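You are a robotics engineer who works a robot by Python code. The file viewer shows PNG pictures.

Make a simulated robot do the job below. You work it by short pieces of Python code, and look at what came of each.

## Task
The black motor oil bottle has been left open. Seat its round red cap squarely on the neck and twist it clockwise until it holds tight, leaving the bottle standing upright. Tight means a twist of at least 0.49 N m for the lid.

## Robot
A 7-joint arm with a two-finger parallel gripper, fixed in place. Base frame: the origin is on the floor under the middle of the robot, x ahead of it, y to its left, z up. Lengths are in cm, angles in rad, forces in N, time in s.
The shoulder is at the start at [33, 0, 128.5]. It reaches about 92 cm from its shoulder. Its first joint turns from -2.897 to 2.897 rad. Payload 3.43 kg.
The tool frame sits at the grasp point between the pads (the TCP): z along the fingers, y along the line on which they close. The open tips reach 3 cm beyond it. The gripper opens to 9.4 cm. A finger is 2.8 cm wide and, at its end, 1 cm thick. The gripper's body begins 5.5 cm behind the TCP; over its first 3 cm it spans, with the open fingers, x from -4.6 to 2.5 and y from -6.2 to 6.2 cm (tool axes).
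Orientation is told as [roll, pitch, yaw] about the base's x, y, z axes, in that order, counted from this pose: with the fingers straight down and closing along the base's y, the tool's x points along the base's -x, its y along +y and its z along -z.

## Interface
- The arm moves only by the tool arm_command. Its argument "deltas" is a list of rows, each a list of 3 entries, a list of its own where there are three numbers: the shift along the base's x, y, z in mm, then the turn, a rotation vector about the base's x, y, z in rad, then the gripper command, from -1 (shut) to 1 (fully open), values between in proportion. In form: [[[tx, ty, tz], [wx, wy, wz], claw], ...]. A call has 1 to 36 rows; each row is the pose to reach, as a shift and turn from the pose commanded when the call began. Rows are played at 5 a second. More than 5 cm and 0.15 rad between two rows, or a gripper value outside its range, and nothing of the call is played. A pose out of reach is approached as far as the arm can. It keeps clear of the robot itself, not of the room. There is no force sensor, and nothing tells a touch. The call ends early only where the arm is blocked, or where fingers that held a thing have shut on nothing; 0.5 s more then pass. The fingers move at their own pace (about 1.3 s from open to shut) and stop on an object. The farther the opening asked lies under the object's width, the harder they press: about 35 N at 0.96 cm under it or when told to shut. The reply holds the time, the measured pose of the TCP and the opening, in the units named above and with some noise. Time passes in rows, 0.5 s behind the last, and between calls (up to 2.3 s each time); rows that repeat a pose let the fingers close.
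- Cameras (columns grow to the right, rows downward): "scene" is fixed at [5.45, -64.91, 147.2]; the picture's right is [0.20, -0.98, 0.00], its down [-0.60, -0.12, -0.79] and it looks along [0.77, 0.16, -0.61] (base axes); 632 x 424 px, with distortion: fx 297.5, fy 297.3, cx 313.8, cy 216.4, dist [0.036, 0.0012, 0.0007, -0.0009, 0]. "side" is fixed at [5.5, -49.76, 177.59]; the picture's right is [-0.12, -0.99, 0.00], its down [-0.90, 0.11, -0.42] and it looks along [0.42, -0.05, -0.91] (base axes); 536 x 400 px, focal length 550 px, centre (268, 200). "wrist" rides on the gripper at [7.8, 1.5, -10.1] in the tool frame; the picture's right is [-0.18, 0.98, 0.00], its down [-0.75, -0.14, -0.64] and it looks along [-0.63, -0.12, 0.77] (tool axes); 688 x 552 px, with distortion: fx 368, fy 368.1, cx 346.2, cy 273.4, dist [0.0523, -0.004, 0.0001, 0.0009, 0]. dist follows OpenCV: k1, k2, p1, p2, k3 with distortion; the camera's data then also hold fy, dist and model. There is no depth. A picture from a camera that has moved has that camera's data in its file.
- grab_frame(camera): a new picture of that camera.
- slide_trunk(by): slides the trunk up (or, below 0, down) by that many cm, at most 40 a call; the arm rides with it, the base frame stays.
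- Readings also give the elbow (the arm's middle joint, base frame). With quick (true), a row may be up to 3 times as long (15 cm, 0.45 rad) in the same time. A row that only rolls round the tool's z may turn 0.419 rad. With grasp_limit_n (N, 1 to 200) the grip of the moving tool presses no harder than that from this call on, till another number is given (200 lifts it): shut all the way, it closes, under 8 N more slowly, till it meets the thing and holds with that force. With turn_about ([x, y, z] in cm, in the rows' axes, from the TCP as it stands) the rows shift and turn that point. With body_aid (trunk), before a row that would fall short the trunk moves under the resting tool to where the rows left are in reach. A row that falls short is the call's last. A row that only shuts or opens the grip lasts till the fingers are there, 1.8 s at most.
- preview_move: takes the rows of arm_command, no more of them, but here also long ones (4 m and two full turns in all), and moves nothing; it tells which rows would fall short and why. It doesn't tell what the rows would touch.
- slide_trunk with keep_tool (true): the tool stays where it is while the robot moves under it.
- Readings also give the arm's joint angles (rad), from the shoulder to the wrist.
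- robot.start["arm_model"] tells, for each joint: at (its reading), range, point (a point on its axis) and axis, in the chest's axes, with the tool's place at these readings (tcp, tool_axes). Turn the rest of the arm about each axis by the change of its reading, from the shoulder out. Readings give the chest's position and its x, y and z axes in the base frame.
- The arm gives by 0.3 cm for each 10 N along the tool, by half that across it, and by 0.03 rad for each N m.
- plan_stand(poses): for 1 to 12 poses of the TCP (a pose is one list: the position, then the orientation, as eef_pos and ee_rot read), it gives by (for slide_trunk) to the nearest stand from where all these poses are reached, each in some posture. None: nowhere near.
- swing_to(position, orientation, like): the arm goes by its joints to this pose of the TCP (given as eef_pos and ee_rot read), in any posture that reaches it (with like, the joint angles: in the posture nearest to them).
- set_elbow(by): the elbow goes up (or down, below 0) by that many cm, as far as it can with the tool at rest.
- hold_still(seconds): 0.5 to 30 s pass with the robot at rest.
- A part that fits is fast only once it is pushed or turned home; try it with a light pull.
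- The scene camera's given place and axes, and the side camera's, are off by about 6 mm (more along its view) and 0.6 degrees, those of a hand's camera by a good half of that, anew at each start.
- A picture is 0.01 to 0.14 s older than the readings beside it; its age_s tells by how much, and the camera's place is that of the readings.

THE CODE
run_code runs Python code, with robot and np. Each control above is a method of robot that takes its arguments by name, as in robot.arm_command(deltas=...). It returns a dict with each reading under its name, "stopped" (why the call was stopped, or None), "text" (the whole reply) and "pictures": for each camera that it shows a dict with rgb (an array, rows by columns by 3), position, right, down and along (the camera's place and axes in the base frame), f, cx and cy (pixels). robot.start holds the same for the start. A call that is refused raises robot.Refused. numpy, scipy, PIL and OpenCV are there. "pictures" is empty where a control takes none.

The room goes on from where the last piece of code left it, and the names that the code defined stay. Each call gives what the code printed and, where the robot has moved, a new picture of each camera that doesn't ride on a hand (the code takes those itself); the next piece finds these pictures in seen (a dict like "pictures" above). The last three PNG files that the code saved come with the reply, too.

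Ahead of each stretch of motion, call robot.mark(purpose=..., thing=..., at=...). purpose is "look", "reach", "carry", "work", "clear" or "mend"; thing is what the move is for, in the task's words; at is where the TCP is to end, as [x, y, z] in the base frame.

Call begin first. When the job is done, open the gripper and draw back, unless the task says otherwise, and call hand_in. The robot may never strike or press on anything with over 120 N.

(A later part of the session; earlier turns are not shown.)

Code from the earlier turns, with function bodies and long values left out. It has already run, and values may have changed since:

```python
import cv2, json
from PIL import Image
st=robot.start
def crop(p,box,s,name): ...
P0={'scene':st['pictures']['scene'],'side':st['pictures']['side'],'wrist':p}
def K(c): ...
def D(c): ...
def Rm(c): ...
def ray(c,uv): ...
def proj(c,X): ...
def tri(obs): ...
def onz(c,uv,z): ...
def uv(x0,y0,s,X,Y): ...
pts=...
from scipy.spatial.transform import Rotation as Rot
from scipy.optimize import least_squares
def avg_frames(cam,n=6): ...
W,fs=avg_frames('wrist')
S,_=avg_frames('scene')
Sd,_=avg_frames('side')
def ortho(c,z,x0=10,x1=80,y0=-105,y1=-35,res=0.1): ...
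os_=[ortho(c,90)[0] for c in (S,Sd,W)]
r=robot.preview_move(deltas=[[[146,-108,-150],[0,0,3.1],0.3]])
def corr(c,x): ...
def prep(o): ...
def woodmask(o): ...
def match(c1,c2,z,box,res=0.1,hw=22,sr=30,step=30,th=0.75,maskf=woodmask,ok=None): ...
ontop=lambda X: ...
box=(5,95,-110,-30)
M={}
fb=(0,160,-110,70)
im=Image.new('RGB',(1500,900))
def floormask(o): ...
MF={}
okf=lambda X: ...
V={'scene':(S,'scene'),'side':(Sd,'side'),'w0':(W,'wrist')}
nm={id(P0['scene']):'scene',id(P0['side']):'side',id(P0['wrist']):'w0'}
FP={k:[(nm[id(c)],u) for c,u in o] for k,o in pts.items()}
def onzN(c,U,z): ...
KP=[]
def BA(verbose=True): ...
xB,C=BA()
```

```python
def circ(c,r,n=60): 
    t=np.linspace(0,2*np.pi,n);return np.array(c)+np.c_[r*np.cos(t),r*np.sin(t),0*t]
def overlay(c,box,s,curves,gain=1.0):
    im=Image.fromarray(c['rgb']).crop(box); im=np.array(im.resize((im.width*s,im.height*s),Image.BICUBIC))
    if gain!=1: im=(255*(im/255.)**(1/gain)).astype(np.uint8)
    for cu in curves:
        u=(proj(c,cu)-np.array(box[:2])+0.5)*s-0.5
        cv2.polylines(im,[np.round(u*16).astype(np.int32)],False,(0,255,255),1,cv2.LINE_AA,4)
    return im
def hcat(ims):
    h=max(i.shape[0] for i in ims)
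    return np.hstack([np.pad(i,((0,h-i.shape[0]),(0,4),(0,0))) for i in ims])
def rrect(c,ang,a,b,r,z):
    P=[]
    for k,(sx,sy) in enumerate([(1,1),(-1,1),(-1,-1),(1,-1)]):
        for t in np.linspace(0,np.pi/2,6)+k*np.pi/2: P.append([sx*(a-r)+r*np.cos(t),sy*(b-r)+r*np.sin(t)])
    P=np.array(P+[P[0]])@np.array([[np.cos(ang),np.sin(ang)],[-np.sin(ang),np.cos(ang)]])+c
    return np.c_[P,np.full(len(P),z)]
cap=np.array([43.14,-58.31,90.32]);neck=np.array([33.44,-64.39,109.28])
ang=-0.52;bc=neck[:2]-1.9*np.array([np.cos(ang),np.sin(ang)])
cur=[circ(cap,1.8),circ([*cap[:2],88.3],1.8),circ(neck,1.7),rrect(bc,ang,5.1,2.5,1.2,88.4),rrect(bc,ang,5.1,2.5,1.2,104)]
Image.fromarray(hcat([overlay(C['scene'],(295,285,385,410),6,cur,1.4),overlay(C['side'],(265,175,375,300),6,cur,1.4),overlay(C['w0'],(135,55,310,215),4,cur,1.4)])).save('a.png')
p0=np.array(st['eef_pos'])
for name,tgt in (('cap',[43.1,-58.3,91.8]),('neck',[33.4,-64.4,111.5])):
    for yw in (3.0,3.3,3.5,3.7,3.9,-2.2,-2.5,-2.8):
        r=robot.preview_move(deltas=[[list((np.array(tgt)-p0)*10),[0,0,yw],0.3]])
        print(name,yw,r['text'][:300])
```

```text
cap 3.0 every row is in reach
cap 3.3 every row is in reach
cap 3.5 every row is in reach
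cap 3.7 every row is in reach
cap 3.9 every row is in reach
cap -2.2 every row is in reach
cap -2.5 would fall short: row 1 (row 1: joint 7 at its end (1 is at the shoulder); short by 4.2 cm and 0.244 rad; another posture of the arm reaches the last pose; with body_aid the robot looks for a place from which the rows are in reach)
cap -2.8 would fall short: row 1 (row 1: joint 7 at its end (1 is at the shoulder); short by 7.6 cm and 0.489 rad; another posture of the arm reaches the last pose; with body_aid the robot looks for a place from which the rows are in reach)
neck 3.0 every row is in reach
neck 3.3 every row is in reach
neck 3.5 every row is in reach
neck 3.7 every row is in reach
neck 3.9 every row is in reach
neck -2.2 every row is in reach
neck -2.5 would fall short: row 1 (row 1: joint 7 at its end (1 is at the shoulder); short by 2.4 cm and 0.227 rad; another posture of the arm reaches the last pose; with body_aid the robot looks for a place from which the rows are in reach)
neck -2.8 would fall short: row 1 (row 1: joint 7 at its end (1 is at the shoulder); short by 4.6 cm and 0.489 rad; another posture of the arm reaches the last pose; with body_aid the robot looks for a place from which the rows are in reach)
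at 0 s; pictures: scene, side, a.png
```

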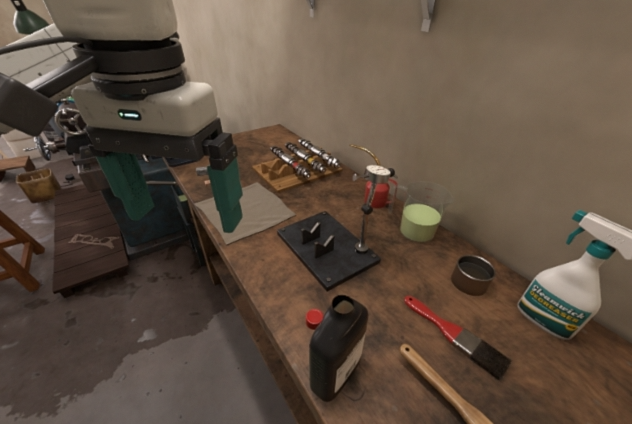

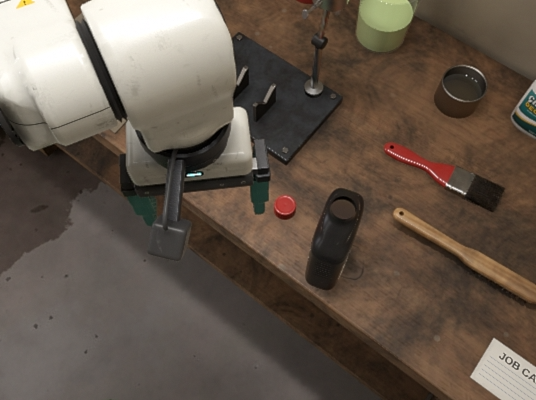

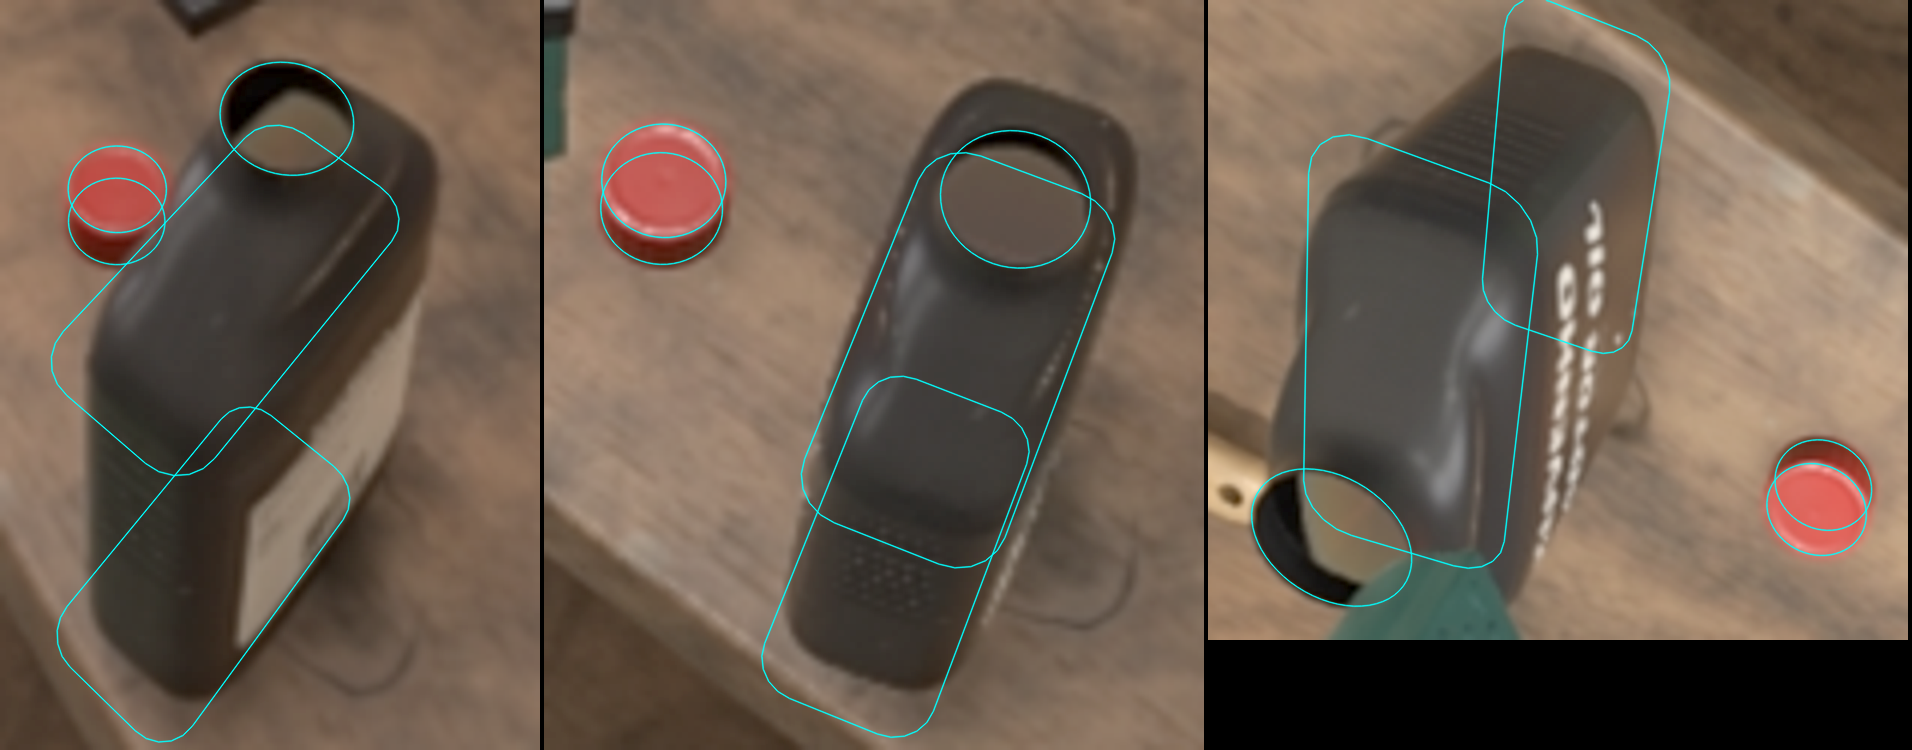

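View /workdir/runs/start0/a.png

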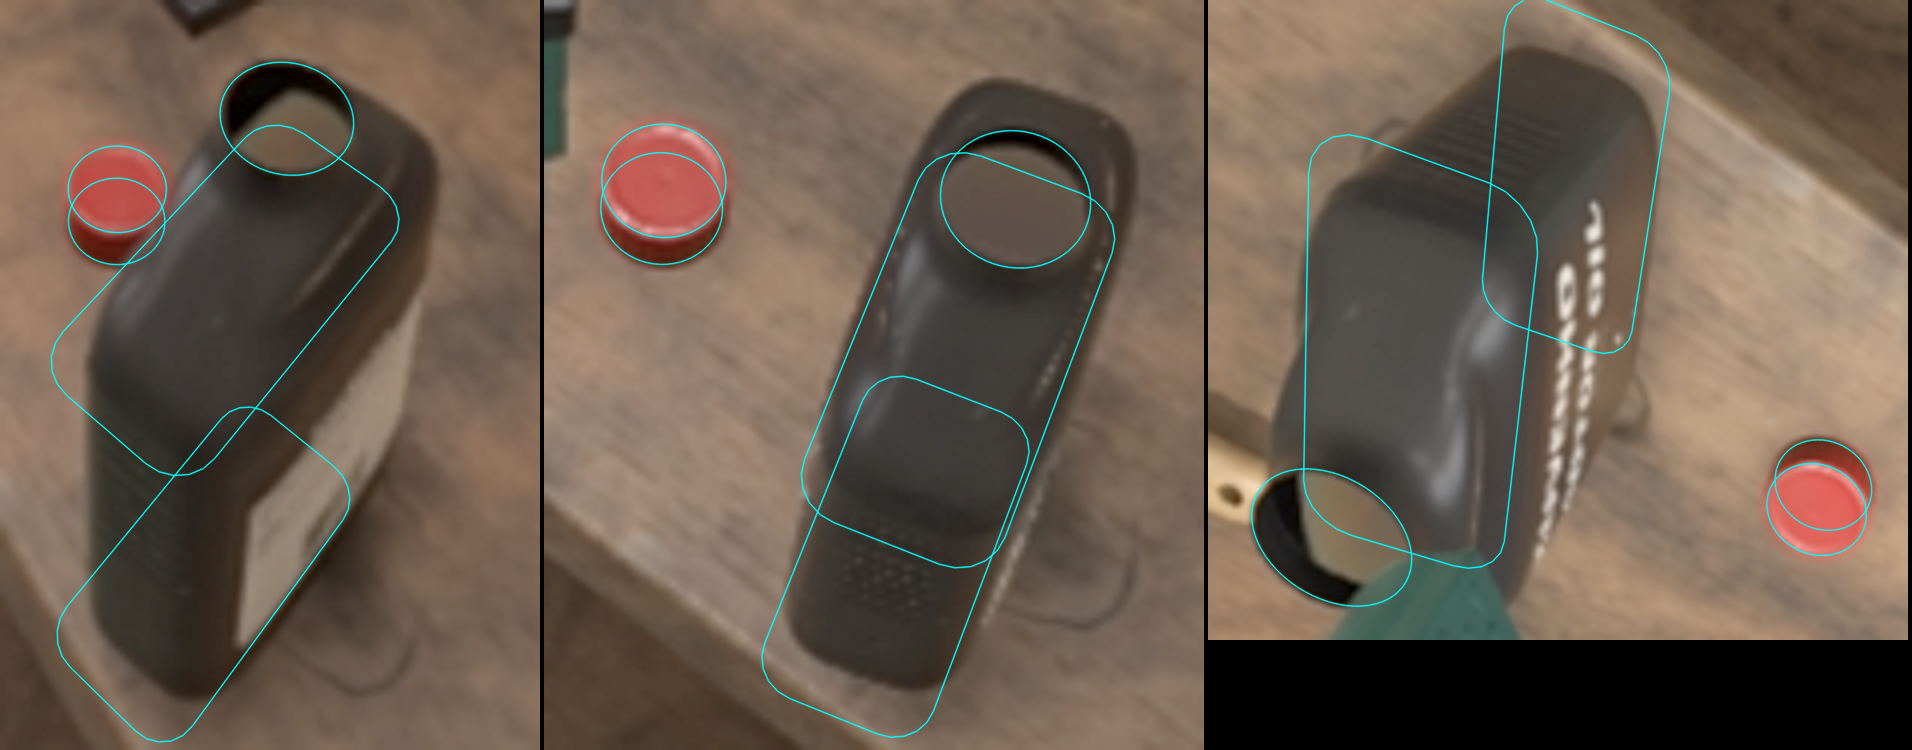

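```python
cmd={'p':np.array([28.07,-46.78,130.27]),'yaw':0.0,'g':1.0}
LOG=[]
def claw(w): return w/9.4*2-1
def ease(n,a=0.2):
    t=np.linspace(0,1,2001);v=np.clip(np.minimum(t,1-t)/a,0,1);s=np.cumsum(v);s/=s[-1]
    return np.interp(np.arange(1,n+1)/n,t,s)
def play(rows,**kw):
    # rows: absolute (pos,yaw,claw)
    d=[[[float(a) for a in (np.array(p)-cmd['p'])*10],[0,0,float(y-cmd['yaw'])],float(g)] for p,y,g in rows]
    r=robot.arm_command(deltas=d,**kw)
    cmd['p']=np.array(rows[-1][0],float);cmd['yaw']=rows[-1][1];cmd['g']=rows[-1][2]
    LOG.append((dict(cmd),r))
    print(r['text']);print('stopped:',r['stopped'],'| cmd',cmd['p'].round(2),round(cmd['yaw'],4),'| err',(np.array(r['eef_pos'])-cmd['p']).round(2),round((r['ee_rot'][2]-cmd['yaw']+np.pi)%(2*np.pi)-np.pi,4))
    return r
def line(p,y,g,n,a=0.2):
    return [(cmd['p']+(np.array(p)-cmd['p'])*s,cmd['yaw']+(y-cmd['yaw'])*s,cmd['g']+(g-cmd['g'])*s) for s in ease(n,a)]
robot.mark(purpose='reach',thing='round red cap',at=[43.14,-58.31,91.6])
r=play(line([43.14,-58.31,118.5],3.62,claw(6.4),28,0.12))
W1,_=avg_frames('wrist');S1,_=avg_frames('scene',3);Sd1,_=avg_frames('side',3)
Image.fromarray(overlay(corr(W1,xB[12:18]),(0,0,688,400),2,[circ(cap,1.85),circ(neck,1.7)])).save('a.png')
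```

```text
time_s: 5.9
eef_pos: [43.06, -58.29, 118.66]
ee_rot: [0.0, -0.004, -2.662]
gripper_width: 6.53
joint angles: [0.742, 1.904, 1.658, 1.546, 1.236, 1.492, -2.738]
elbow: [56.63, -26.5, 140.25]
joints allow a turn about the tool's z of: [5.76, -0.349]
trunk travel left (down, up): [-48.0, 13.0]
chest position: [33.01, 0.04, 128.39]
chest axes: [[1.0, 0.0, -0.0002], [0.0, 1.0, 0.0001], [0.0002, -0.0001, 1.0]]
stopped: None | cmd [ 43.14 -58.31 118.5 ] 3.62 | err [-0.08  0.02  0.16] 0.0012
at 6 s; pictures: scene, side, a.png
```

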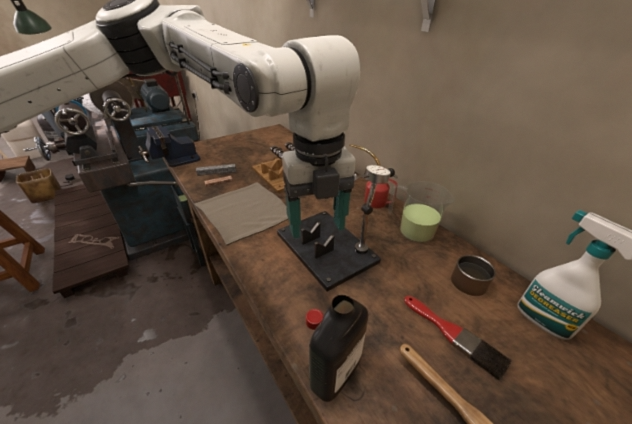

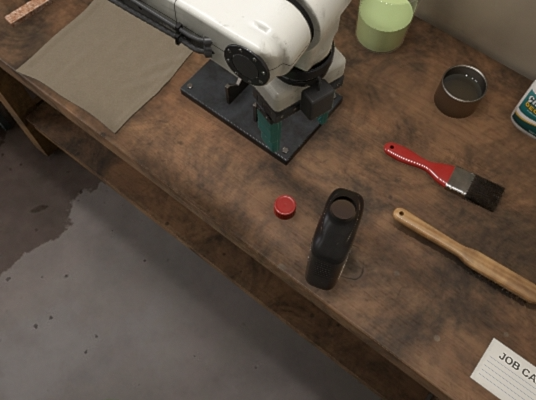

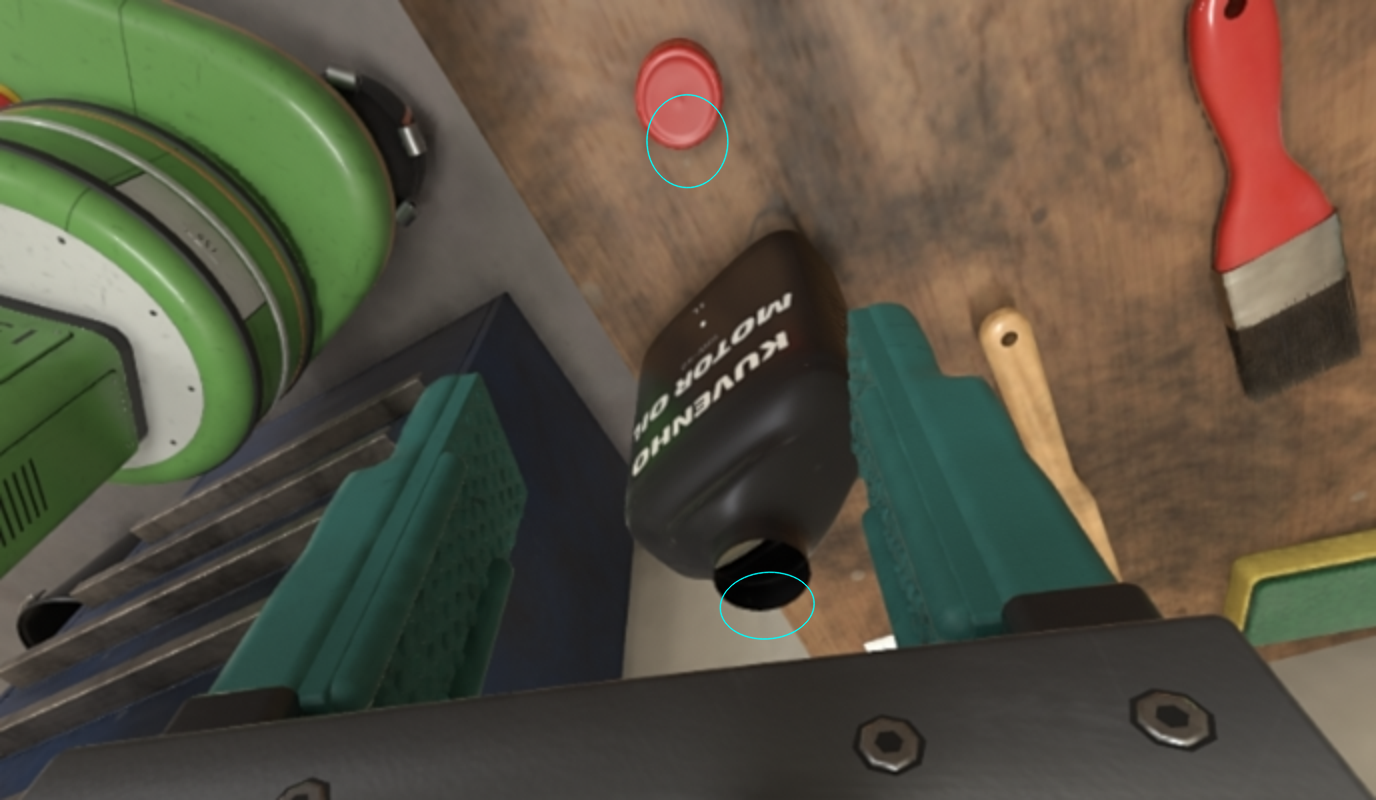

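```python
V['w1']=(W1,'wrist');V['side1']=(Sd1,'side');V['scene1']=(S1,'scene')
Cw1=corr(W1,xB[12:18])
M[('side1','w1')]=match(corr(Sd1,xB[6:12]),Cw1,88.2,box,ok=ontop,step=20)
M[('w0','w1')]=match(C['w0'],Cw1,88.2,box,ok=ontop,step=20)
M[('scene1','w1')]=match(corr(S1,xB[0:6]),Cw1,88.2,box,ok=ontop,step=20)
for k,v in M.items(): print(k,len(v),np.median([m[3] for m in v],0),np.std([m[3] for m in v],0))
FP['cap'].append(('w1',uv(0,0,2,679.5,101)))
FP['neck'].append(('w1',uv(0,0,2,762,575)))
FP['hole'].append(('w1',uv(0,0,2,1009,338)))
xB,C=BA()
cap=tri([(C[a],u) for a,u in FP['cap']])[0];neck=tri([(C[a],u) for a,u in FP['neck']])[0];zt=90+xB[18]
cur=[circ(cap,1.85),circ([*cap[:2],zt],1.85),circ(neck,1.7)]
Image.fromarray(hcat([overlay(C['w1'],(305,10,375,85),10,cur,1.2),overlay(C['w1'],(345,250,420,325),10,cur,1.8)])).save('a.png')
def tool(p,yaw,P):
    P=np.array(P,float);R=Rot.from_rotvec([0,0,yaw]).as_matrix()@np.diag([-1,1,-1]);return np.array(p)+P@R.T
def fing(p,yaw,w):
    return [tool(p,yaw,[[1.4,s*w/2,-1],[1.4,s*w/2,3],[-1.4,s*w/2,3],[-1.4,s*w/2,-1]]) for s in (1,-1)]
f1=fing(r['eef_pos'],3.62,6.53)
Image.fromarray(hcat([overlay(C['scene1'],(275,170,365,255),6,f1,1.4),overlay(C['side1'],(245,80,345,165),6,f1,1.4),overlay(C['w1'],(180,130,480,330),3,f1,1.4)])).save('b.png')
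```

```text
('side', 'scene') 53 [-2.2972  0.4379] [0.4501 0.2426]
('side', 'w0') 29 [-1.5689 -0.4914] [0.2898 0.1544]
('scene', 'w0') 36 [ 0.813 -0.563] [0.2901 0.2808]
('side1', 'w1') 32 [1.422  0.9345] [0.795  0.3215]
('w0', 'w1') 9 [1.4187 0.9018] [0.0372 0.083 ]
('scene1', 'w1') 25 [1.4249 0.9115] [0.9766 0.3868]
cost 148.20239552972166 595 table 88.02683460047528 0.22174995298961264
[[ 0.107  -0.3696 -0.0198 -0.007  -0.0127  0.0002]
 [ 0.3436 -0.0287  0.185   0.0038 -0.0035 -0.0013]
 [ 0.4247  0.3708  0.8671  0.0037 -0.0045  0.0039]]
[[0.0999 0.1674 0.2073 0.0011 0.0024 0.0019]
 [0.1057 0.1214 0.3002 0.0012 0.0015 0.0027]
 [0.063  0.1326 0.1907 0.0013 0.002  0.0024]]
[[ 0.0063  0.0014  0.0032 -0.0001  0.0005  0.0003]
 [ 0.0016  0.0055  0.0032  0.0003 -0.0008 -0.    ]]
cap [ 43.9932 -58.0713  90.128 ] [array([ 0.2, -0. ]), array([-0.1,  0.3]), array([-0. ,  0.3]), array([-0.4, -0.1])]
neck [ 34.2323 -64.2025 109.0619] [array([-0.3,  0.1]), array([0.7, 0.2]), array([0.4, 0.7]), array([-0.5, -0.1])]
s1 [ 54.5715 -59.5403  90.5809] [array([-0. ,  0.1]), array([0.2, 0.3]), array([0.2, 0.5])]
s2 [ 65.1669 -70.2479  90.608 ] [array([-0. ,  0.2]), array([0.1, 0.3]), array([0.1, 0.6])]
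s3 [ 71.0481 -43.3225  90.264 ] [array([ 0. , -0.1]), array([ 0. , -0.1])]
s4 [ 81.7468 -53.9195  90.3775] [array([ 0.1, -0. ]), array([-0.1,  0.1])]
hole [ 39.1578 -77.0906  92.1759] [array([0.2, 0.5]), array([ 0.4, -0.7]), array([0.9, 0.3]), array([-0.8,  0.6])]
g1 [ 25.8295 -42.7851 137.008 ] [array([-0.8, -1.1]), array([ 0.1, -0.2]), array([-0.1,  0.1])]
g2 [ 25.8303 -44.5555 137.0094] [array([-0., -0.]), array([ 0., -0.])]
g3 [ 25.8064 -48.9015 137.0235] [array([-0. ,  0.1]), array([-0.,  0.]), array([ 0., -0.])]
g4 [ 25.8055 -50.68   137.0238] [array([0.6, 0.9]), array([-0.2,  0.1]), array([0.2, 0. ])]
at 6 s; pictures: a.png
```

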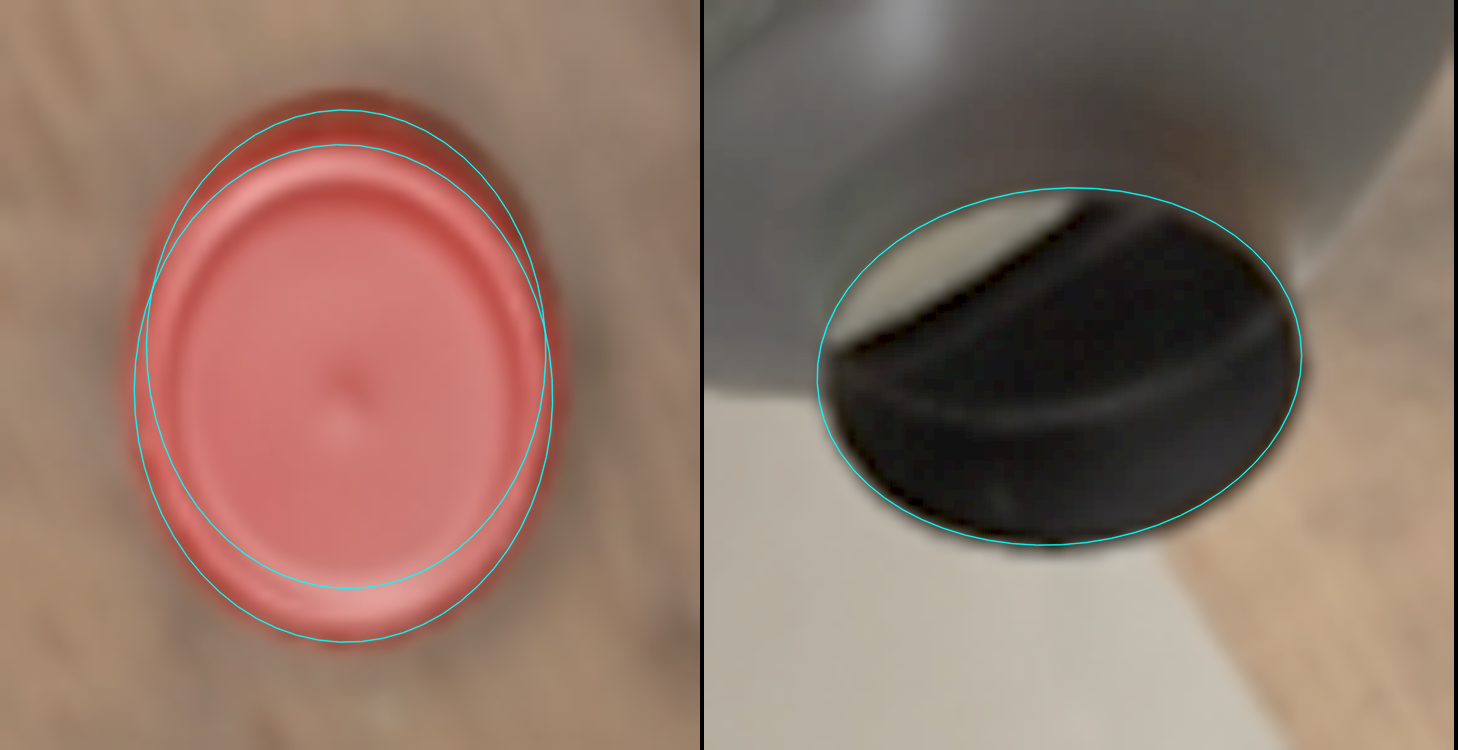

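View /workdir/runs/start0/b.png

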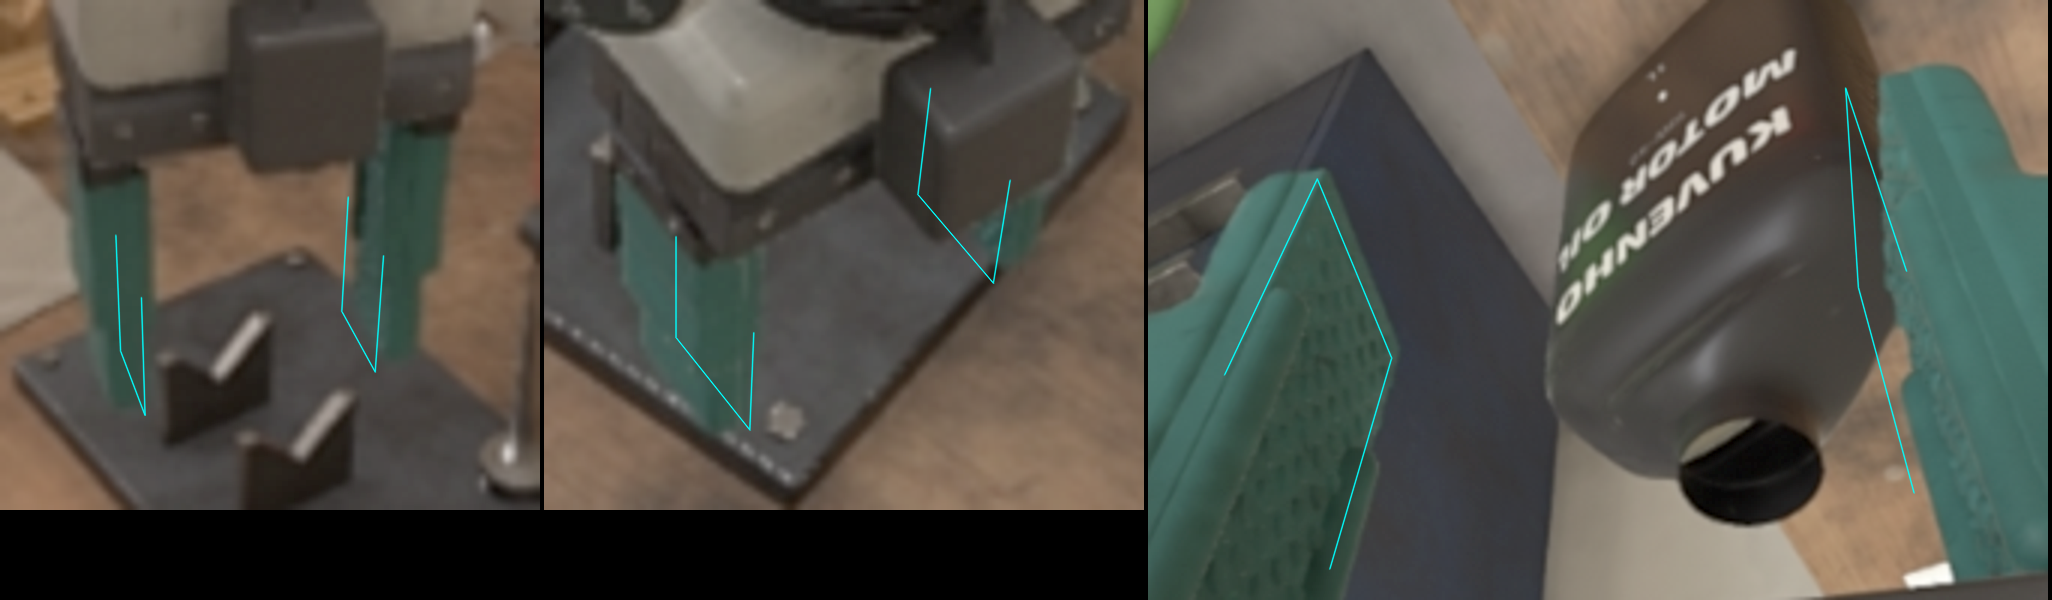

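```python
R1=r
def grid(c,box,s,gain=1.3,step=10):
    im=overlay(c,box,s,[],gain).copy()
    for u in range((box[0]//step+1)*step,box[2],step):
        X=int((u-box[0]+.5)*s); cv2.line(im,(X,0),(X,8),(255,255,0),1); cv2.putText(im,str(u),(X-12,20),0,0.4,(255,255,0),1)
        for v in range((box[1]//step+1)*step,box[3],step):
            Y=int((v-box[1]+.5)*s); cv2.circle(im,(X,Y),1,(255,255,0),-1)
    for v in range((box[1]//step+1)*step,box[3],step):
        Y=int((v-box[1]+.5)*s); cv2.putText(im,str(v),(0,Y+4),0,0.4,(255,255,0),1)
    return im
Image.fromarray(hcat([grid(W,(170,180,240,280),7),grid(W,(455,135,525,255),7)])).save('a.png')
Image.fromarray(hcat([grid(W1,(205,175,275,275),7),grid(W1,(410,140,480,260),7)])).save('b2.png')
Image.fromarray(hcat([grid(W1,(x-25,y-25,x+25,y+25),8) for x,y in [(36,416),(149,403),(445,371),(586,359)]])).save('c.png')
```

```text
at 6 s; pictures: a.png, b2.png, c.png
```

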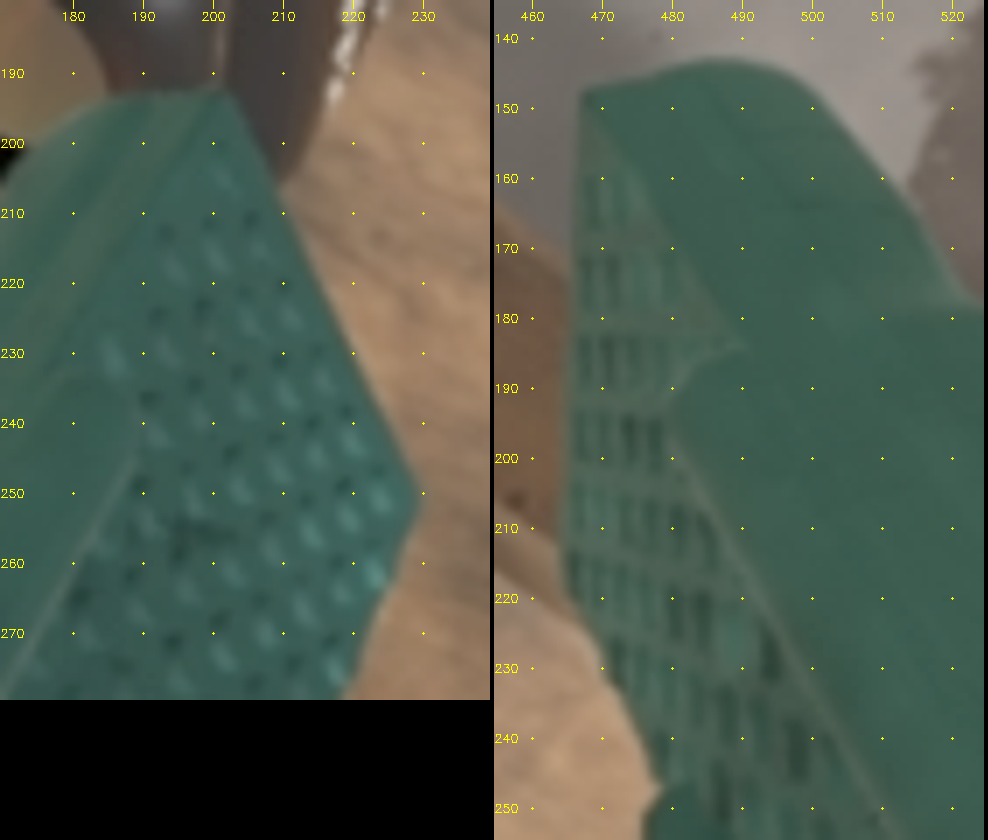

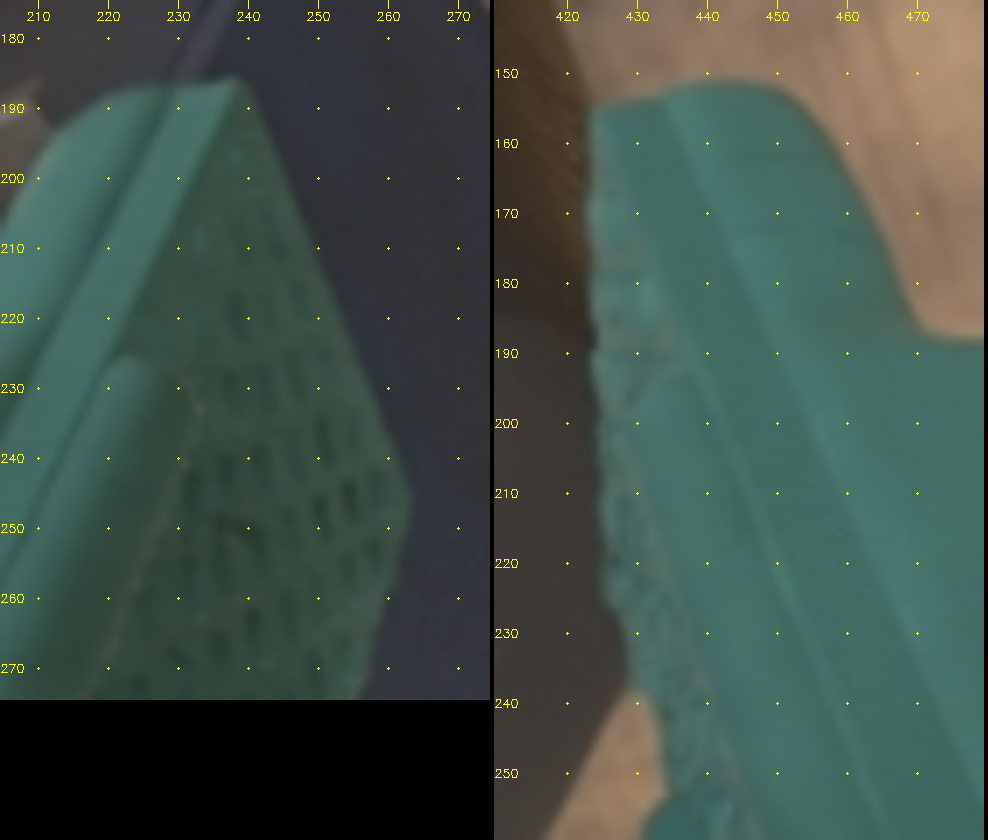

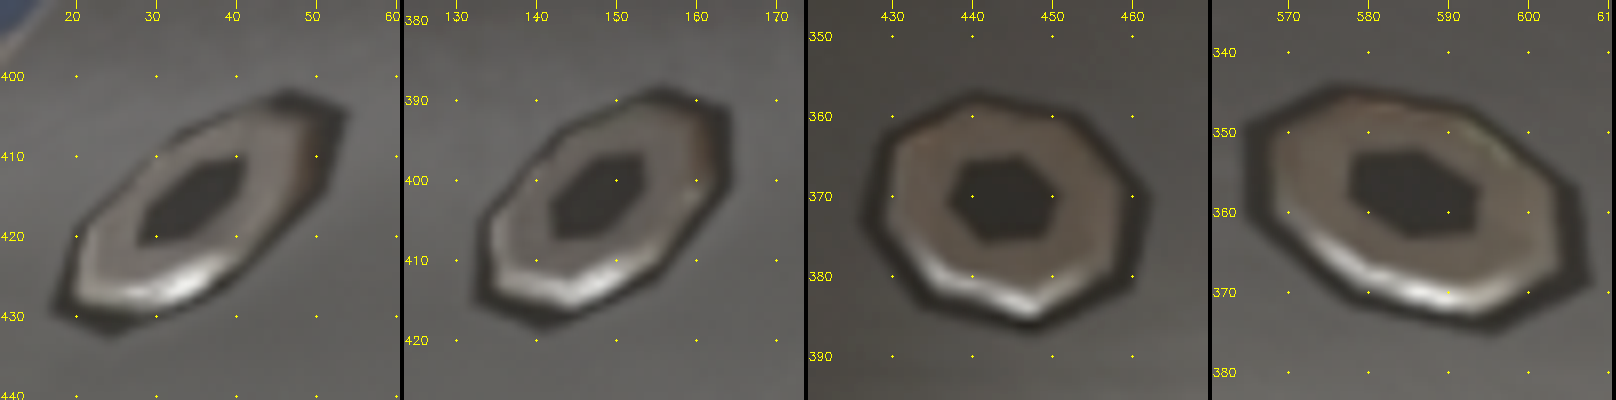

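```python
def Rtool(rot): return Rot.from_euler('xyz',rot).as_matrix()@np.diag([-1,1,-1.])
for c,rr in ((W,st),(W1,R1)):
    R=Rtool(rr['ee_rot']);print(R.T@(c['position']-np.array(rr['eef_pos'])),(Rm(c)@R).ravel())
RD={'w0':st,'scene':st,'side':st,'w1':R1,'scene1':R1,'side1':R1}
STOP={'w0':'w0','scene':'w0','side':'w0','w1':'w1','scene1':'w1','side1':'w1'}
for k in ('g1','g2','g3','g4'): FP.pop(k,None)
# tool params t: [halfwidth, tipz, inner offset, screw x, screw z, y_outer, y_inner, back screw x offset]
t0=np.array([1.4,3.0,0,2.4,-6.7,3.95,2.17,0]);ts=np.array([.07,.07,.08,.3,.5,.3,.3,.03])
def tip(sx,sy,w): return lambda t:[sx*t[0],sy*(w/2+t[2]),t[1]]
def scr(i,side=1): return lambda t:[side*t[3]+(t[7] if side<0 else 0),[t[5],t[6],-t[6],-t[5]][i],t[4]]
TP=[('w0',(202,191.8),tip(1,-1,9.41),.8),('w0',(230.3,251),tip(-1,-1,9.41),.8),('w0',(466.8,147.3),tip(1,1,9.41),.8),('w0',(463.3,214),tip(-1,1,9.41),1.5),
('w1',(239,185.5),tip(1,-1,6.53),.8),('w1',(263.8,245.5),tip(-1,-1,6.53),.8),('w1',(423.3,154.3),tip(1,1,6.53),.8),
('w0',(585.7,357.8),scr(0),.5),('w0',(443.8,370.4),scr(1),.5),('w0',(147.6,402),scr(2),.5),('w0',(34.5,415.4),scr(3),.5),
('scene',uv(90,140,5,40,5),scr(0),.7),('scene',uv(90,140,5,138,14),scr(1),.7),('scene',uv(90,140,5,381,39),scr(2),.7),('scene',uv(90,140,5,484,49),scr(3),.7),
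('side',uv(115,160,5,160,163),scr(0),.7),('side',uv(115,160,5,534,123),scr(2),.7),('side',uv(115,160,5,641,111),scr(3),.7),
('scene',uv(90,140,5,324,335),tip(-1,1,9.41),1),('scene',uv(90,140,5,667,461),tip(1,-1,9.41),1),('side',uv(115,160,5,699,272),tip(1,-1,9.41),1),
('scene1',uv(275,170,6,124,130),scr(3,-1),.7),('scene1',uv(275,170,6,199,119),scr(2,-1),.7),
('side1',uv(245,80,6,766-544,220),scr(3,-1),.7),('side1',uv(245,80,6,843-544,176),scr(2,-1),.7)]
def BA2(verbose=True,ps=0.05,rs=0.0015):
    wv=[k for k,v in V.items() if v[1]=='wrist']
    idx={'scene':0,'side':6,'wrist':12};n0=19+len(t0)
    def pose(x,k):
        i=n0+6*wv.index(STOP[k]);return np.array(RD[k]['eef_pos']),x[i:i+3],Rot.from_rotvec(x[i+3:i+6]).as_matrix()
    def cams(x):
        C={}
        for k,(c,t) in V.items():
            c=corr(c,x[idx[t]:idx[t]+6])
            if t=='wrist':
                p,dp,dR=pose(x,k);c['position']=p+dp+dR@(c['position']-p)
                for a in ('right','down','along'): c[a]=dR@c[a]
            C[k]=c
        return C
    sig=np.r_[[.45,.45,.8,.008,.008,.008]*2,[.28,.28,.5,.005,.005,.005],[100],ts,([ps]*3+[rs]*3)*len(wv)]
    def res(x,pr=False):
        C=cams(x);r=[x/sig];t=t0+x[19:n0]
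        for MM,z,s in ((M,90+x[18],0.4),(MF,0,0.5)):
            for (a,b),v in MM.items():
                if not len(v): continue
                X=onzN(C[a],[m[0] for m in v],z)
                e=((proj(C[b],X)-np.array([m[1] for m in v]))/s).ravel()
                if pr: print(a,b,len(v),'med',np.median(abs(e*s)).round(2),'n>1.5',(abs(e*s)>1.5).sum())
                r.append(np.sign(e)*np.sqrt(2*np.log1p(e*e/2)))
        for k,o in FP.items():
            X=tri([(C[a],u) for a,u in o])[0]
            for a,u in o: r.append((proj(C[a],X)[0]-u)/0.6)
        for a,u,f,s in TP:
            p,dp,dR=pose(x,a);X=p+dp+dR@Rtool(RD[a]['ee_rot'])@np.array(f(t))
            r.append((proj(C[a],X)[0]-u)/s)
            if pr: print(a,(r[-1]*s).round(1),end='; ')
        return np.concatenate(r)
    sol=least_squares(res,np.zeros(len(sig)),x_scale=np.minimum(sig,1))
    x=sol.x;C=cams(x);cov=np.linalg.inv(sol.jac.T@sol.jac)
    if verbose:
        res(x,True)
        print('\ncost',sol.cost,len(sol.fun),'table',90+x[18],np.sqrt(cov[18,18]))
        print(x[:18].reshape(3,6));print(np.sqrt(np.diag(cov))[:18].reshape(3,6));print(t0+x[19:n0]);print(x[n0:].reshape(-1,6))
        for k,o in FP.items(): print(k,*tri([(C[a],u) for a,u in o]))
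    return x,C
xB,C=BA2()
x2,C2=BA2(ps=0.3,rs=0.006)
```

```text
[  7.6298   1.42   -10.1976] [-0.184   0.9829  0.0005 -0.755  -0.141  -0.6403 -0.6293 -0.1182  0.7681]
[  7.9757   1.6441 -10.012 ] [-0.1852  0.9827 -0.001  -0.7543 -0.1428 -0.6409 -0.63   -0.118   0.7675]
side scene 53 med 0.05 n>1.5 6
side w0 29 med 0.11 n>1.5 1
scene w0 36 med 0.08 n>1.5 0
side1 w1 32 med 0.13 n>1.5 7
w0 w1 9 med 0.23 n>1.5 0
scene1 w1 25 med 0.22 n>1.5 5
side scene 9 med 0.08 n>1.5 0
side w0 13 med 0.18 n>1.5 0
scene w0 43 med 0.12 n>1.5 0
w0 [ 1.3 -5.6]; w0 [ 1.3 -4.8]; w0 [ 0.2 -6.1]; w0 [ 0.9 -2.5]; w1 [-2.7  6.3]; w1 [-3.   5.6]; w1 [-4.2  6.7]; w0 [0.2 0. ]; w0 [0.1 0.1]; w0 [ 0.  -0.2]; w0 [ 0.3 -0.1]; scene [-0.4 -0.9]; scene [-0.5 -0.6]; scene [-0.5 -0.4]; scene [-0.6 -0.2]; side [-0.3  0. ]; side [-0.2  0.1]; side [-0.   0.2]; scene [-0.4  1. ]; scene [0.6 2.8]; side [0.2 1.9]; scene1 [-0.2 -0.2]; scene1 [-0.3 -0.3]; side1 [0.2 0.6]; side1 [0.3 0.4]; 
cost 377.17796661905174 631 table 88.0712653465612 0.1171247331856193
[[ 0.1915 -0.308  -0.075  -0.0081 -0.0095  0.0028]
 [ 0.4607  0.0936  0.1256  0.0029 -0.0017  0.0023]
 [ 0.3246  0.2961  0.7578  0.0052 -0.0049  0.0077]]
[[0.0734 0.0814 0.1293 0.001  0.0014 0.0011]
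 [0.0828 0.0842 0.1833 0.001  0.0011 0.0015]
 [0.0138 0.0499 0.0894 0.0013 0.0012 0.001 ]]
[ 1.4083  3.0072  0.1514  2.4447 -6.7963  3.941   2.164   0.0105]
[[ 0.0288  0.0866 -0.0004  0.0019  0.0007  0.0004]
 [-0.0298 -0.0792 -0.0014 -0.0023  0.0007  0.001 ]]
cap [ 43.9684 -58.01    90.1519] [array([ 0.2, -0. ]), array([-0.1,  0.3]), array([-0. ,  0.3]), array([-0.4, -0.1])]
neck [ 34.2239 -64.1923 109.0627] [array([-0.2,  0.1]), array([0.7, 0.1]), array([0.5, 0.6]), array([-0.7, -0.1])]
s1 [ 54.5494 -59.4368  90.6232] [array([-0. ,  0.1]), array([0.2, 0.3]), array([0.2, 0.4])]
s2 [ 65.174  -70.0988  90.6766] [array([-0. ,  0.2]), array([0.1, 0.3]), array([0.1, 0.6])]
s3 [ 70.9708 -43.1498  90.3183] [array([ 0. , -0.1]), array([ 0. , -0.1])]
s4 [ 81.6946 -53.7045  90.4503] [array([ 0.1, -0. ]), array([-0.1,  0.1])]
hole [ 39.2015 -77.0523  92.2063] [array([0.3, 0.5]), array([ 0.4, -0.7]), array([0.9, 0.3]), array([-0.9,  0.7])]
side scene 53 med 0.05 n>1.5 6
side w0 29 med 0.09 n>1.5 1
scene w0 36 med 0.07 n>1.5 0
side1 w1 32 med 0.14 n>1.5 7
w0 w1 9 med 0.24 n>1.5 0
scene1 w1 25 med 0.22 n>1.5 5
side scene 9 med 0.06 n>1.5 0
side w0 13 med 0.15 n>1.5 0
scene w0 43 med 0.11 n>1.5 0
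w0 [ 1.9 -5.4]; w0 [ 1.9 -4.7]; w0 [ 0.7 -6.3]; w0 [ 1.6 -2.7]; w1 [-2.3  6.4]; w1 [-2.6  5.7]; w1 [-3.5  6.5]; w0 [0.3 0.1]; w0 [-0.2  0.1]; w0 [-0.3 -0.2]; w0 [ 0.5 -0.2]; scene [-0.3 -1. ]; scene [-0.4 -0.6]; scene [-0.3 -0.4]; scene [-0.5 -0.2]; side [-0.3 -0. ]; side [-0.2 -0.1]; side [ 0. -0.]; scene [-0.6  0.9]; scene [0.6 2.7]; side [0.1 1.7]; scene1 [-0.3 -0.2]; scene1 [-0.3 -0.2]; side1 [0.3 0.7]; side1 [0.3 0.4]; 
cost 367.03572104528666 631 table 87.95497720994791 0.19489880306495533
[[ 0.0844 -0.3685 -0.2285 -0.0065 -0.0111  0.0022]
 [ 0.271   0.0275 -0.0765  0.0045 -0.0037  0.0014]
 [ 0.3546  0.3559  0.7244  0.0016 -0.0016  0.0076]]
[[0.1956 0.1872 0.2608 0.0013 0.0028 0.0022]
 [0.2015 0.1909 0.3211 0.0013 0.0019 0.0031]
 [0.0164 0.0628 0.0994 0.0029 0.0015 0.0011]]
[ 1.4099  3.0083  0.1696  2.4216 -6.839   3.9519  2.1709  0.0122]
[[ 0.023   0.2086  0.0143  0.0025 -0.0014  0.0009]
 [-0.0739 -0.0692 -0.0502 -0.0066  0.0037  0.0023]]
cap [ 43.9128 -58.0095  90.0472] [array([ 0.2, -0. ]), array([-0.1,  0.3]), array([-0.1,  0.3]), array([-0.4, -0.2])]
neck [ 34.1651 -64.175  109.0326] [array([-0.2,  0.1]), array([0.7, 0.1]), array([0.4, 0.6]), array([-0.7, -0.2])]
s1 [ 54.5281 -59.456   90.4976] [array([-0. ,  0.1]), array([0.2, 0.3]), array([0.2, 0.4])]
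s2 [ 65.1723 -70.17    90.5382] [array([-0. ,  0.2]), array([0.1, 0.3]), array([0.1, 0.6])]
s3 [ 70.9986 -43.1495  90.1756] [array([ 0. , -0.1]), array([ 0. , -0.1])]
s4 [ 81.7196 -53.755   90.3192] [array([ 0.1, -0. ]), array([-0.1,  0.1])]
hole [ 39.1139 -77.1056  92.1136] [array([0.3, 0.5]), array([ 0.4, -0.7]), array([0.9, 0.3]), array([-0.9,  0.6])]
at 6 s; pictures: none, as the robot has not moved
```

```python
for i in range(3):
    f=robot.grab_frame(camera='wrist');print(f['taken'],f['pictures']['wrist']['position'],f['pictures']['wrist']['along'])
print(W1['position'],W1['along'])
h=robot.hold_still(seconds=0.5);print(h['text'])
for i in range(2):
    f=robot.grab_frame(camera='wrist');print(f['pictures']['wrist']['position'],f['pictures']['wrist']['along'])
W1b,_=avg_frames('wrist')
g=lambda c:cv2.cvtColor(c['rgb'],cv2.COLOR_RGB2GRAY).astype(np.float32)[5:120,280:600]
print(cv2.phaseCorrelate(g(W1),g(W1b)))
R=Rtool(h['ee_rot']);print(R.T@(W1b['position']-np.array(h['eef_pos'])),(Rm(W1b)@R).ravel())
```

```text
[ 50.93 -56.05 128.64] [-0.6161 -0.1874 -0.765 ]
 [ 50.93 -56.05 128.64] [-0.6161 -0.1874 -0.765 ]
 [ 50.93 -56.05 128.64] [-0.6161 -0.1874 -0.765 ]
[ 50.93 -56.05 128.64] [-0.6161 -0.1874 -0.765 ]
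time_s: 6.4
eef_pos: [43.04, -58.29, 118.67]
ee_rot: [0.002, -0.004, -2.664]
gripper_width: 6.53
joint angles: [0.742, 1.904, 1.658, 1.546, 1.236, 1.492, -2.737]
elbow: [56.63, -26.5, 140.25]
trunk travel left (down, up): [-48.0, 13.0]
chest position: [33.01, 0.04, 128.39]
chest axes: [[1.0, 0.0, -0.0001], [0.0, 1.0, 0.0001], [0.0001, -0.0001, 1.0]]
[ 50.91 -56.06 128.65] [-0.6167 -0.1864 -0.7648]
[ 50.91 -56.06 128.65] [-0.6167 -0.1864 -0.7648]
((-0.3501849602504308, -0.4144865125977759), 0.9874098443984985)
[  7.9744   1.6569 -10.0087] [-0.1857  0.9826  0.0003 -0.7539 -0.1422 -0.6415 -0.6303 -0.1195  0.7671]
at 6 s; pictures: scene, side
```

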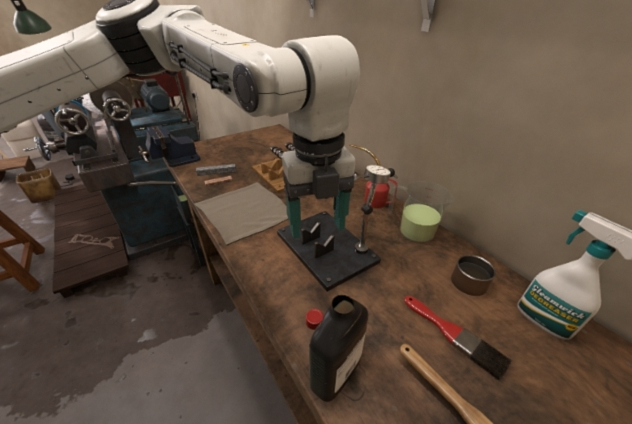

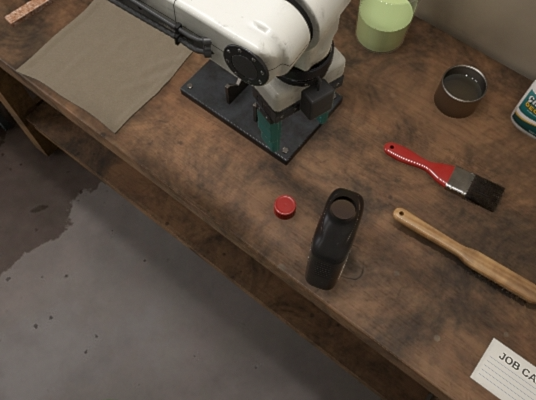

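```python
RAW={'w0':(W,st),'w1':(W1,R1)}
mnt=np.array([7.8,1.5,-10.1])
Rc=np.mean([Rm(c)@Rtool(q['ee_rot']) for c,q in [(W,st),(W1,R1),(W1b,h)]],0);U,_,Vt=np.linalg.svd(Rc);Rc=U@Vt
def from_cam(c):
    R=Rm(c).T@Rc;U,_,Vt=np.linalg.svd(R);R=U@Vt
    return {'eef_pos':c['position']-R@mnt,'ee_rot':Rot.from_matrix(R@np.diag([-1,1,-1.])).as_euler('xyz')}
def from_eef(c,q):
    c=dict(c);R=Rtool(from_cam(c)['ee_rot']);c['position']=np.array(q['eef_pos'])+R@mnt;return c
def setmode(m):
    for k,(c,q) in RAW.items():
        if m=='cam': V[k]=(c,'wrist');rd=from_cam(c)
        else: c2=from_eef(c,q);V[k]=(c2,'wrist');rd=from_cam(c2)
        for a,b in STOP.items():
            if b==k: RD[a]=rd
for k in M:
    a,b=k;v=M[k];X=onzN(C[a],[m[0] for m in v],90+xB[18]);e=np.linalg.norm(proj(C[b],X)-np.array([m[1] for m in v]),axis=1)
    M[k]=[m for m,ee in zip(v,e) if ee<1.5]
for m in ('cam','eef'):
    setmode(m);print('=====',m,RD['w0'],RD['w1']);xB,C=BA2()
```

```text
===== cam {'eef_pos': array([ 28.2531, -46.886 , 130.3718]), 'ee_rot': array([-0.0004, -0.0002,  0.001 ])} {'eef_pos': array([ 43.2841, -58.3439, 118.5713]), 'ee_rot': array([ 0.0009, -0.0042, -2.6622])}
side scene 50 med 0.05 n>1.5 0
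side w0 28 med 0.09 n>1.5 0
scene w0 34 med 0.05 n>1.5 0
side1 w1 28 med 0.11 n>1.5 0
w0 w1 9 med 0.24 n>1.5 0
scene1 w1 22 med 0.19 n>1.5 0
side scene 9 med 0.11 n>1.5 0
side w0 13 med 0.18 n>1.5 0
scene w0 43 med 0.12 n>1.5 0
w0 [-0.  -0.2]; w0 [-0.2 -0.5]; w0 [-0.5 -0.4]; w0 [0.2 1.8]; w1 [0.4 0.1]; w1 [-0.5  0.1]; w1 [0.  0.3]; w0 [-0.2 -0.3]; w0 [ 0.  -0.1]; w0 [0.1 0.1]; w0 [-0.   0.4]; scene [-0.4 -0.7]; scene [-0.3 -0.4]; scene [-0.  -0.2]; scene [-0. -0.]; side [-0.5  0.1]; side [0.1 0.1]; side [0.4 0.1]; scene [-0.6 -0.9]; scene [0.1 0.3]; side [-0.1  0.3]; scene1 [0.  0.3]; scene1 [0.  0.3]; side1 [-0.3  0.3]; side1 [-0.1  0. ]; 
cost 71.67939948525634 605 table 88.01748571390087 0.11748435986793906
[[ 0.27   -0.2546  0.3035 -0.0067 -0.0081  0.0034]
 [ 0.5437 -0.0142  0.5989  0.0044 -0.0009  0.0035]
 [ 0.2695  0.2836  1.0581  0.0034 -0.0076  0.0082]]
[[0.0734 0.0813 0.1293 0.001  0.0014 0.0011]
 [0.0825 0.0841 0.1834 0.001  0.0011 0.0015]
 [0.0138 0.0498 0.0893 0.0013 0.0012 0.001 ]]
[ 1.3702  2.9964  0.0781  2.4254 -6.442   3.9554  2.171   0.0046]
[[-0.0105  0.0546 -0.0132 -0.      0.0003 -0.0003]
 [ 0.0068 -0.0451  0.0102 -0.0014  0.0001  0.0006]]
cap [ 43.9532 -58.0041  90.112 ] [array([ 0.2, -0. ]), array([-0.1,  0.3]), array([-0.1,  0.3]), array([-0.4, -0.2])]
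neck [ 34.2758 -64.1615 108.9661] [array([-0.3,  0.1]), array([0.7, 0.2]), array([0.4, 0.7]), array([-0.4, -0.1])]
s1 [ 54.5014 -59.4109  90.5443] [array([-0. ,  0.1]), array([0.2, 0.3]), array([0.2, 0.4])]
s2 [ 65.0911 -70.0086  90.584 ] [array([-0. ,  0.2]), array([0.1, 0.3]), array([0.1, 0.6])]
s3 [ 70.8513 -43.1686  90.1961] [array([ 0. , -0.1]), array([ 0. , -0.1])]
s4 [ 81.5373 -53.6641  90.3131] [array([ 0.1, -0. ]), array([-0.1,  0.1])]
hole [ 39.2405 -76.9593  92.1565] [array([0.2, 0.5]), array([ 0.3, -0.7]), array([0.9, 0.3]), array([-0.8,  0.7])]
===== eef {'eef_pos': array([ 28.09, -46.81, 130.28]), 'ee_rot': array([-0.0004, -0.0002,  0.001 ])} {'eef_pos': array([ 43.06, -58.29, 118.66]), 'ee_rot': array([ 0.0009, -0.0042, -2.6622])}
side scene 50 med 0.05 n>1.5 0
side w0 28 med 0.11 n>1.5 0
scene w0 34 med 0.05 n>1.5 0
side1 w1 28 med 0.12 n>1.5 0
w0 w1 9 med 0.28 n>1.5 0
scene1 w1 22 med 0.2 n>1.5 0
side scene 9 med 0.13 n>1.5 0
side w0 13 med 0.18 n>1.5 0
scene w0 43 med 0.11 n>1.5 0
w0 [-0.  -0.2]; w0 [-0.2 -0.5]; w0 [-0.4 -0.4]; w0 [0.3 1.8]; w1 [0.4 0.1]; w1 [-0.4  0.2]; w1 [0.  0.3]; w0 [-0.2 -0.3]; w0 [ 0.  -0.1]; w0 [0.1 0.1]; w0 [0.  0.4]; scene [-0.4 -0.6]; scene [-0.3 -0.3]; scene [ 0.1 -0.1]; scene [0.1 0.1]; side [-0.5  0.2]; side [0.1 0.1]; side [0.4 0.2]; scene [-0.6 -0.8]; scene [0.2 0.4]; side [-0.1  0.4]; scene1 [0.1 0.2]; scene1 [0.1 0.2]; side1 [-0.1  0.2]; side1 [ 0. -0.]; 
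cost 72.18311091607418 605 table 88.09137053148886 0.11784022468323578
[[ 0.1228 -0.1473  0.2828 -0.0065 -0.0087  0.0036]
 [ 0.4735  0.1629  0.6778  0.0043 -0.0013  0.0034]
 [ 0.2708  0.2799  1.0897  0.0032 -0.0074  0.0082]]
[[0.0732 0.0812 0.1294 0.001  0.0014 0.0011]
 [0.0824 0.0841 0.1834 0.001  0.0011 0.0015]
 [0.0138 0.0498 0.0891 0.0013 0.0012 0.001 ]]
[ 1.3673  2.9975  0.0697  2.4186 -6.4212  3.947   2.1665  0.0052]
[[-0.0115  0.0382  0.0382 -0.0002 -0.     -0.0004]
 [ 0.0107 -0.0314 -0.0423 -0.0013 -0.0003  0.0006]]
cap [ 43.7455 -57.9339  90.1821] [array([ 0.1, -0. ]), array([-0.1,  0.3]), array([-0.1,  0.3]), array([-0.3, -0.1])]
neck [ 34.0827 -64.0667 109.0048] [array([-0.3,  0.1]), array([0.7, 0.2]), array([0.3, 0.7]), array([-0.5, -0.2])]
s1 [ 54.2733 -59.3432  90.6046] [array([-0. ,  0.1]), array([0.2, 0.3]), array([0.2, 0.4])]
s2 [ 64.8359 -69.9194  90.6472] [array([-0. ,  0.2]), array([0.1, 0.3]), array([0.2, 0.6])]
s3 [ 70.59   -43.1462  90.2486] [array([ 0. , -0.1]), array([ 0. , -0.2])]
s4 [ 81.2681 -53.6168  90.3531] [array([ 0.1, -0. ]), array([-0.1,  0.1])]
hole [ 39.0406 -76.8425  92.2259] [array([0.2, 0.5]), array([ 0.3, -0.7]), array([0.8, 0.3]), array([-0.8,  0.6])]
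at 6 s; pictures: none, as the robot has not moved
```

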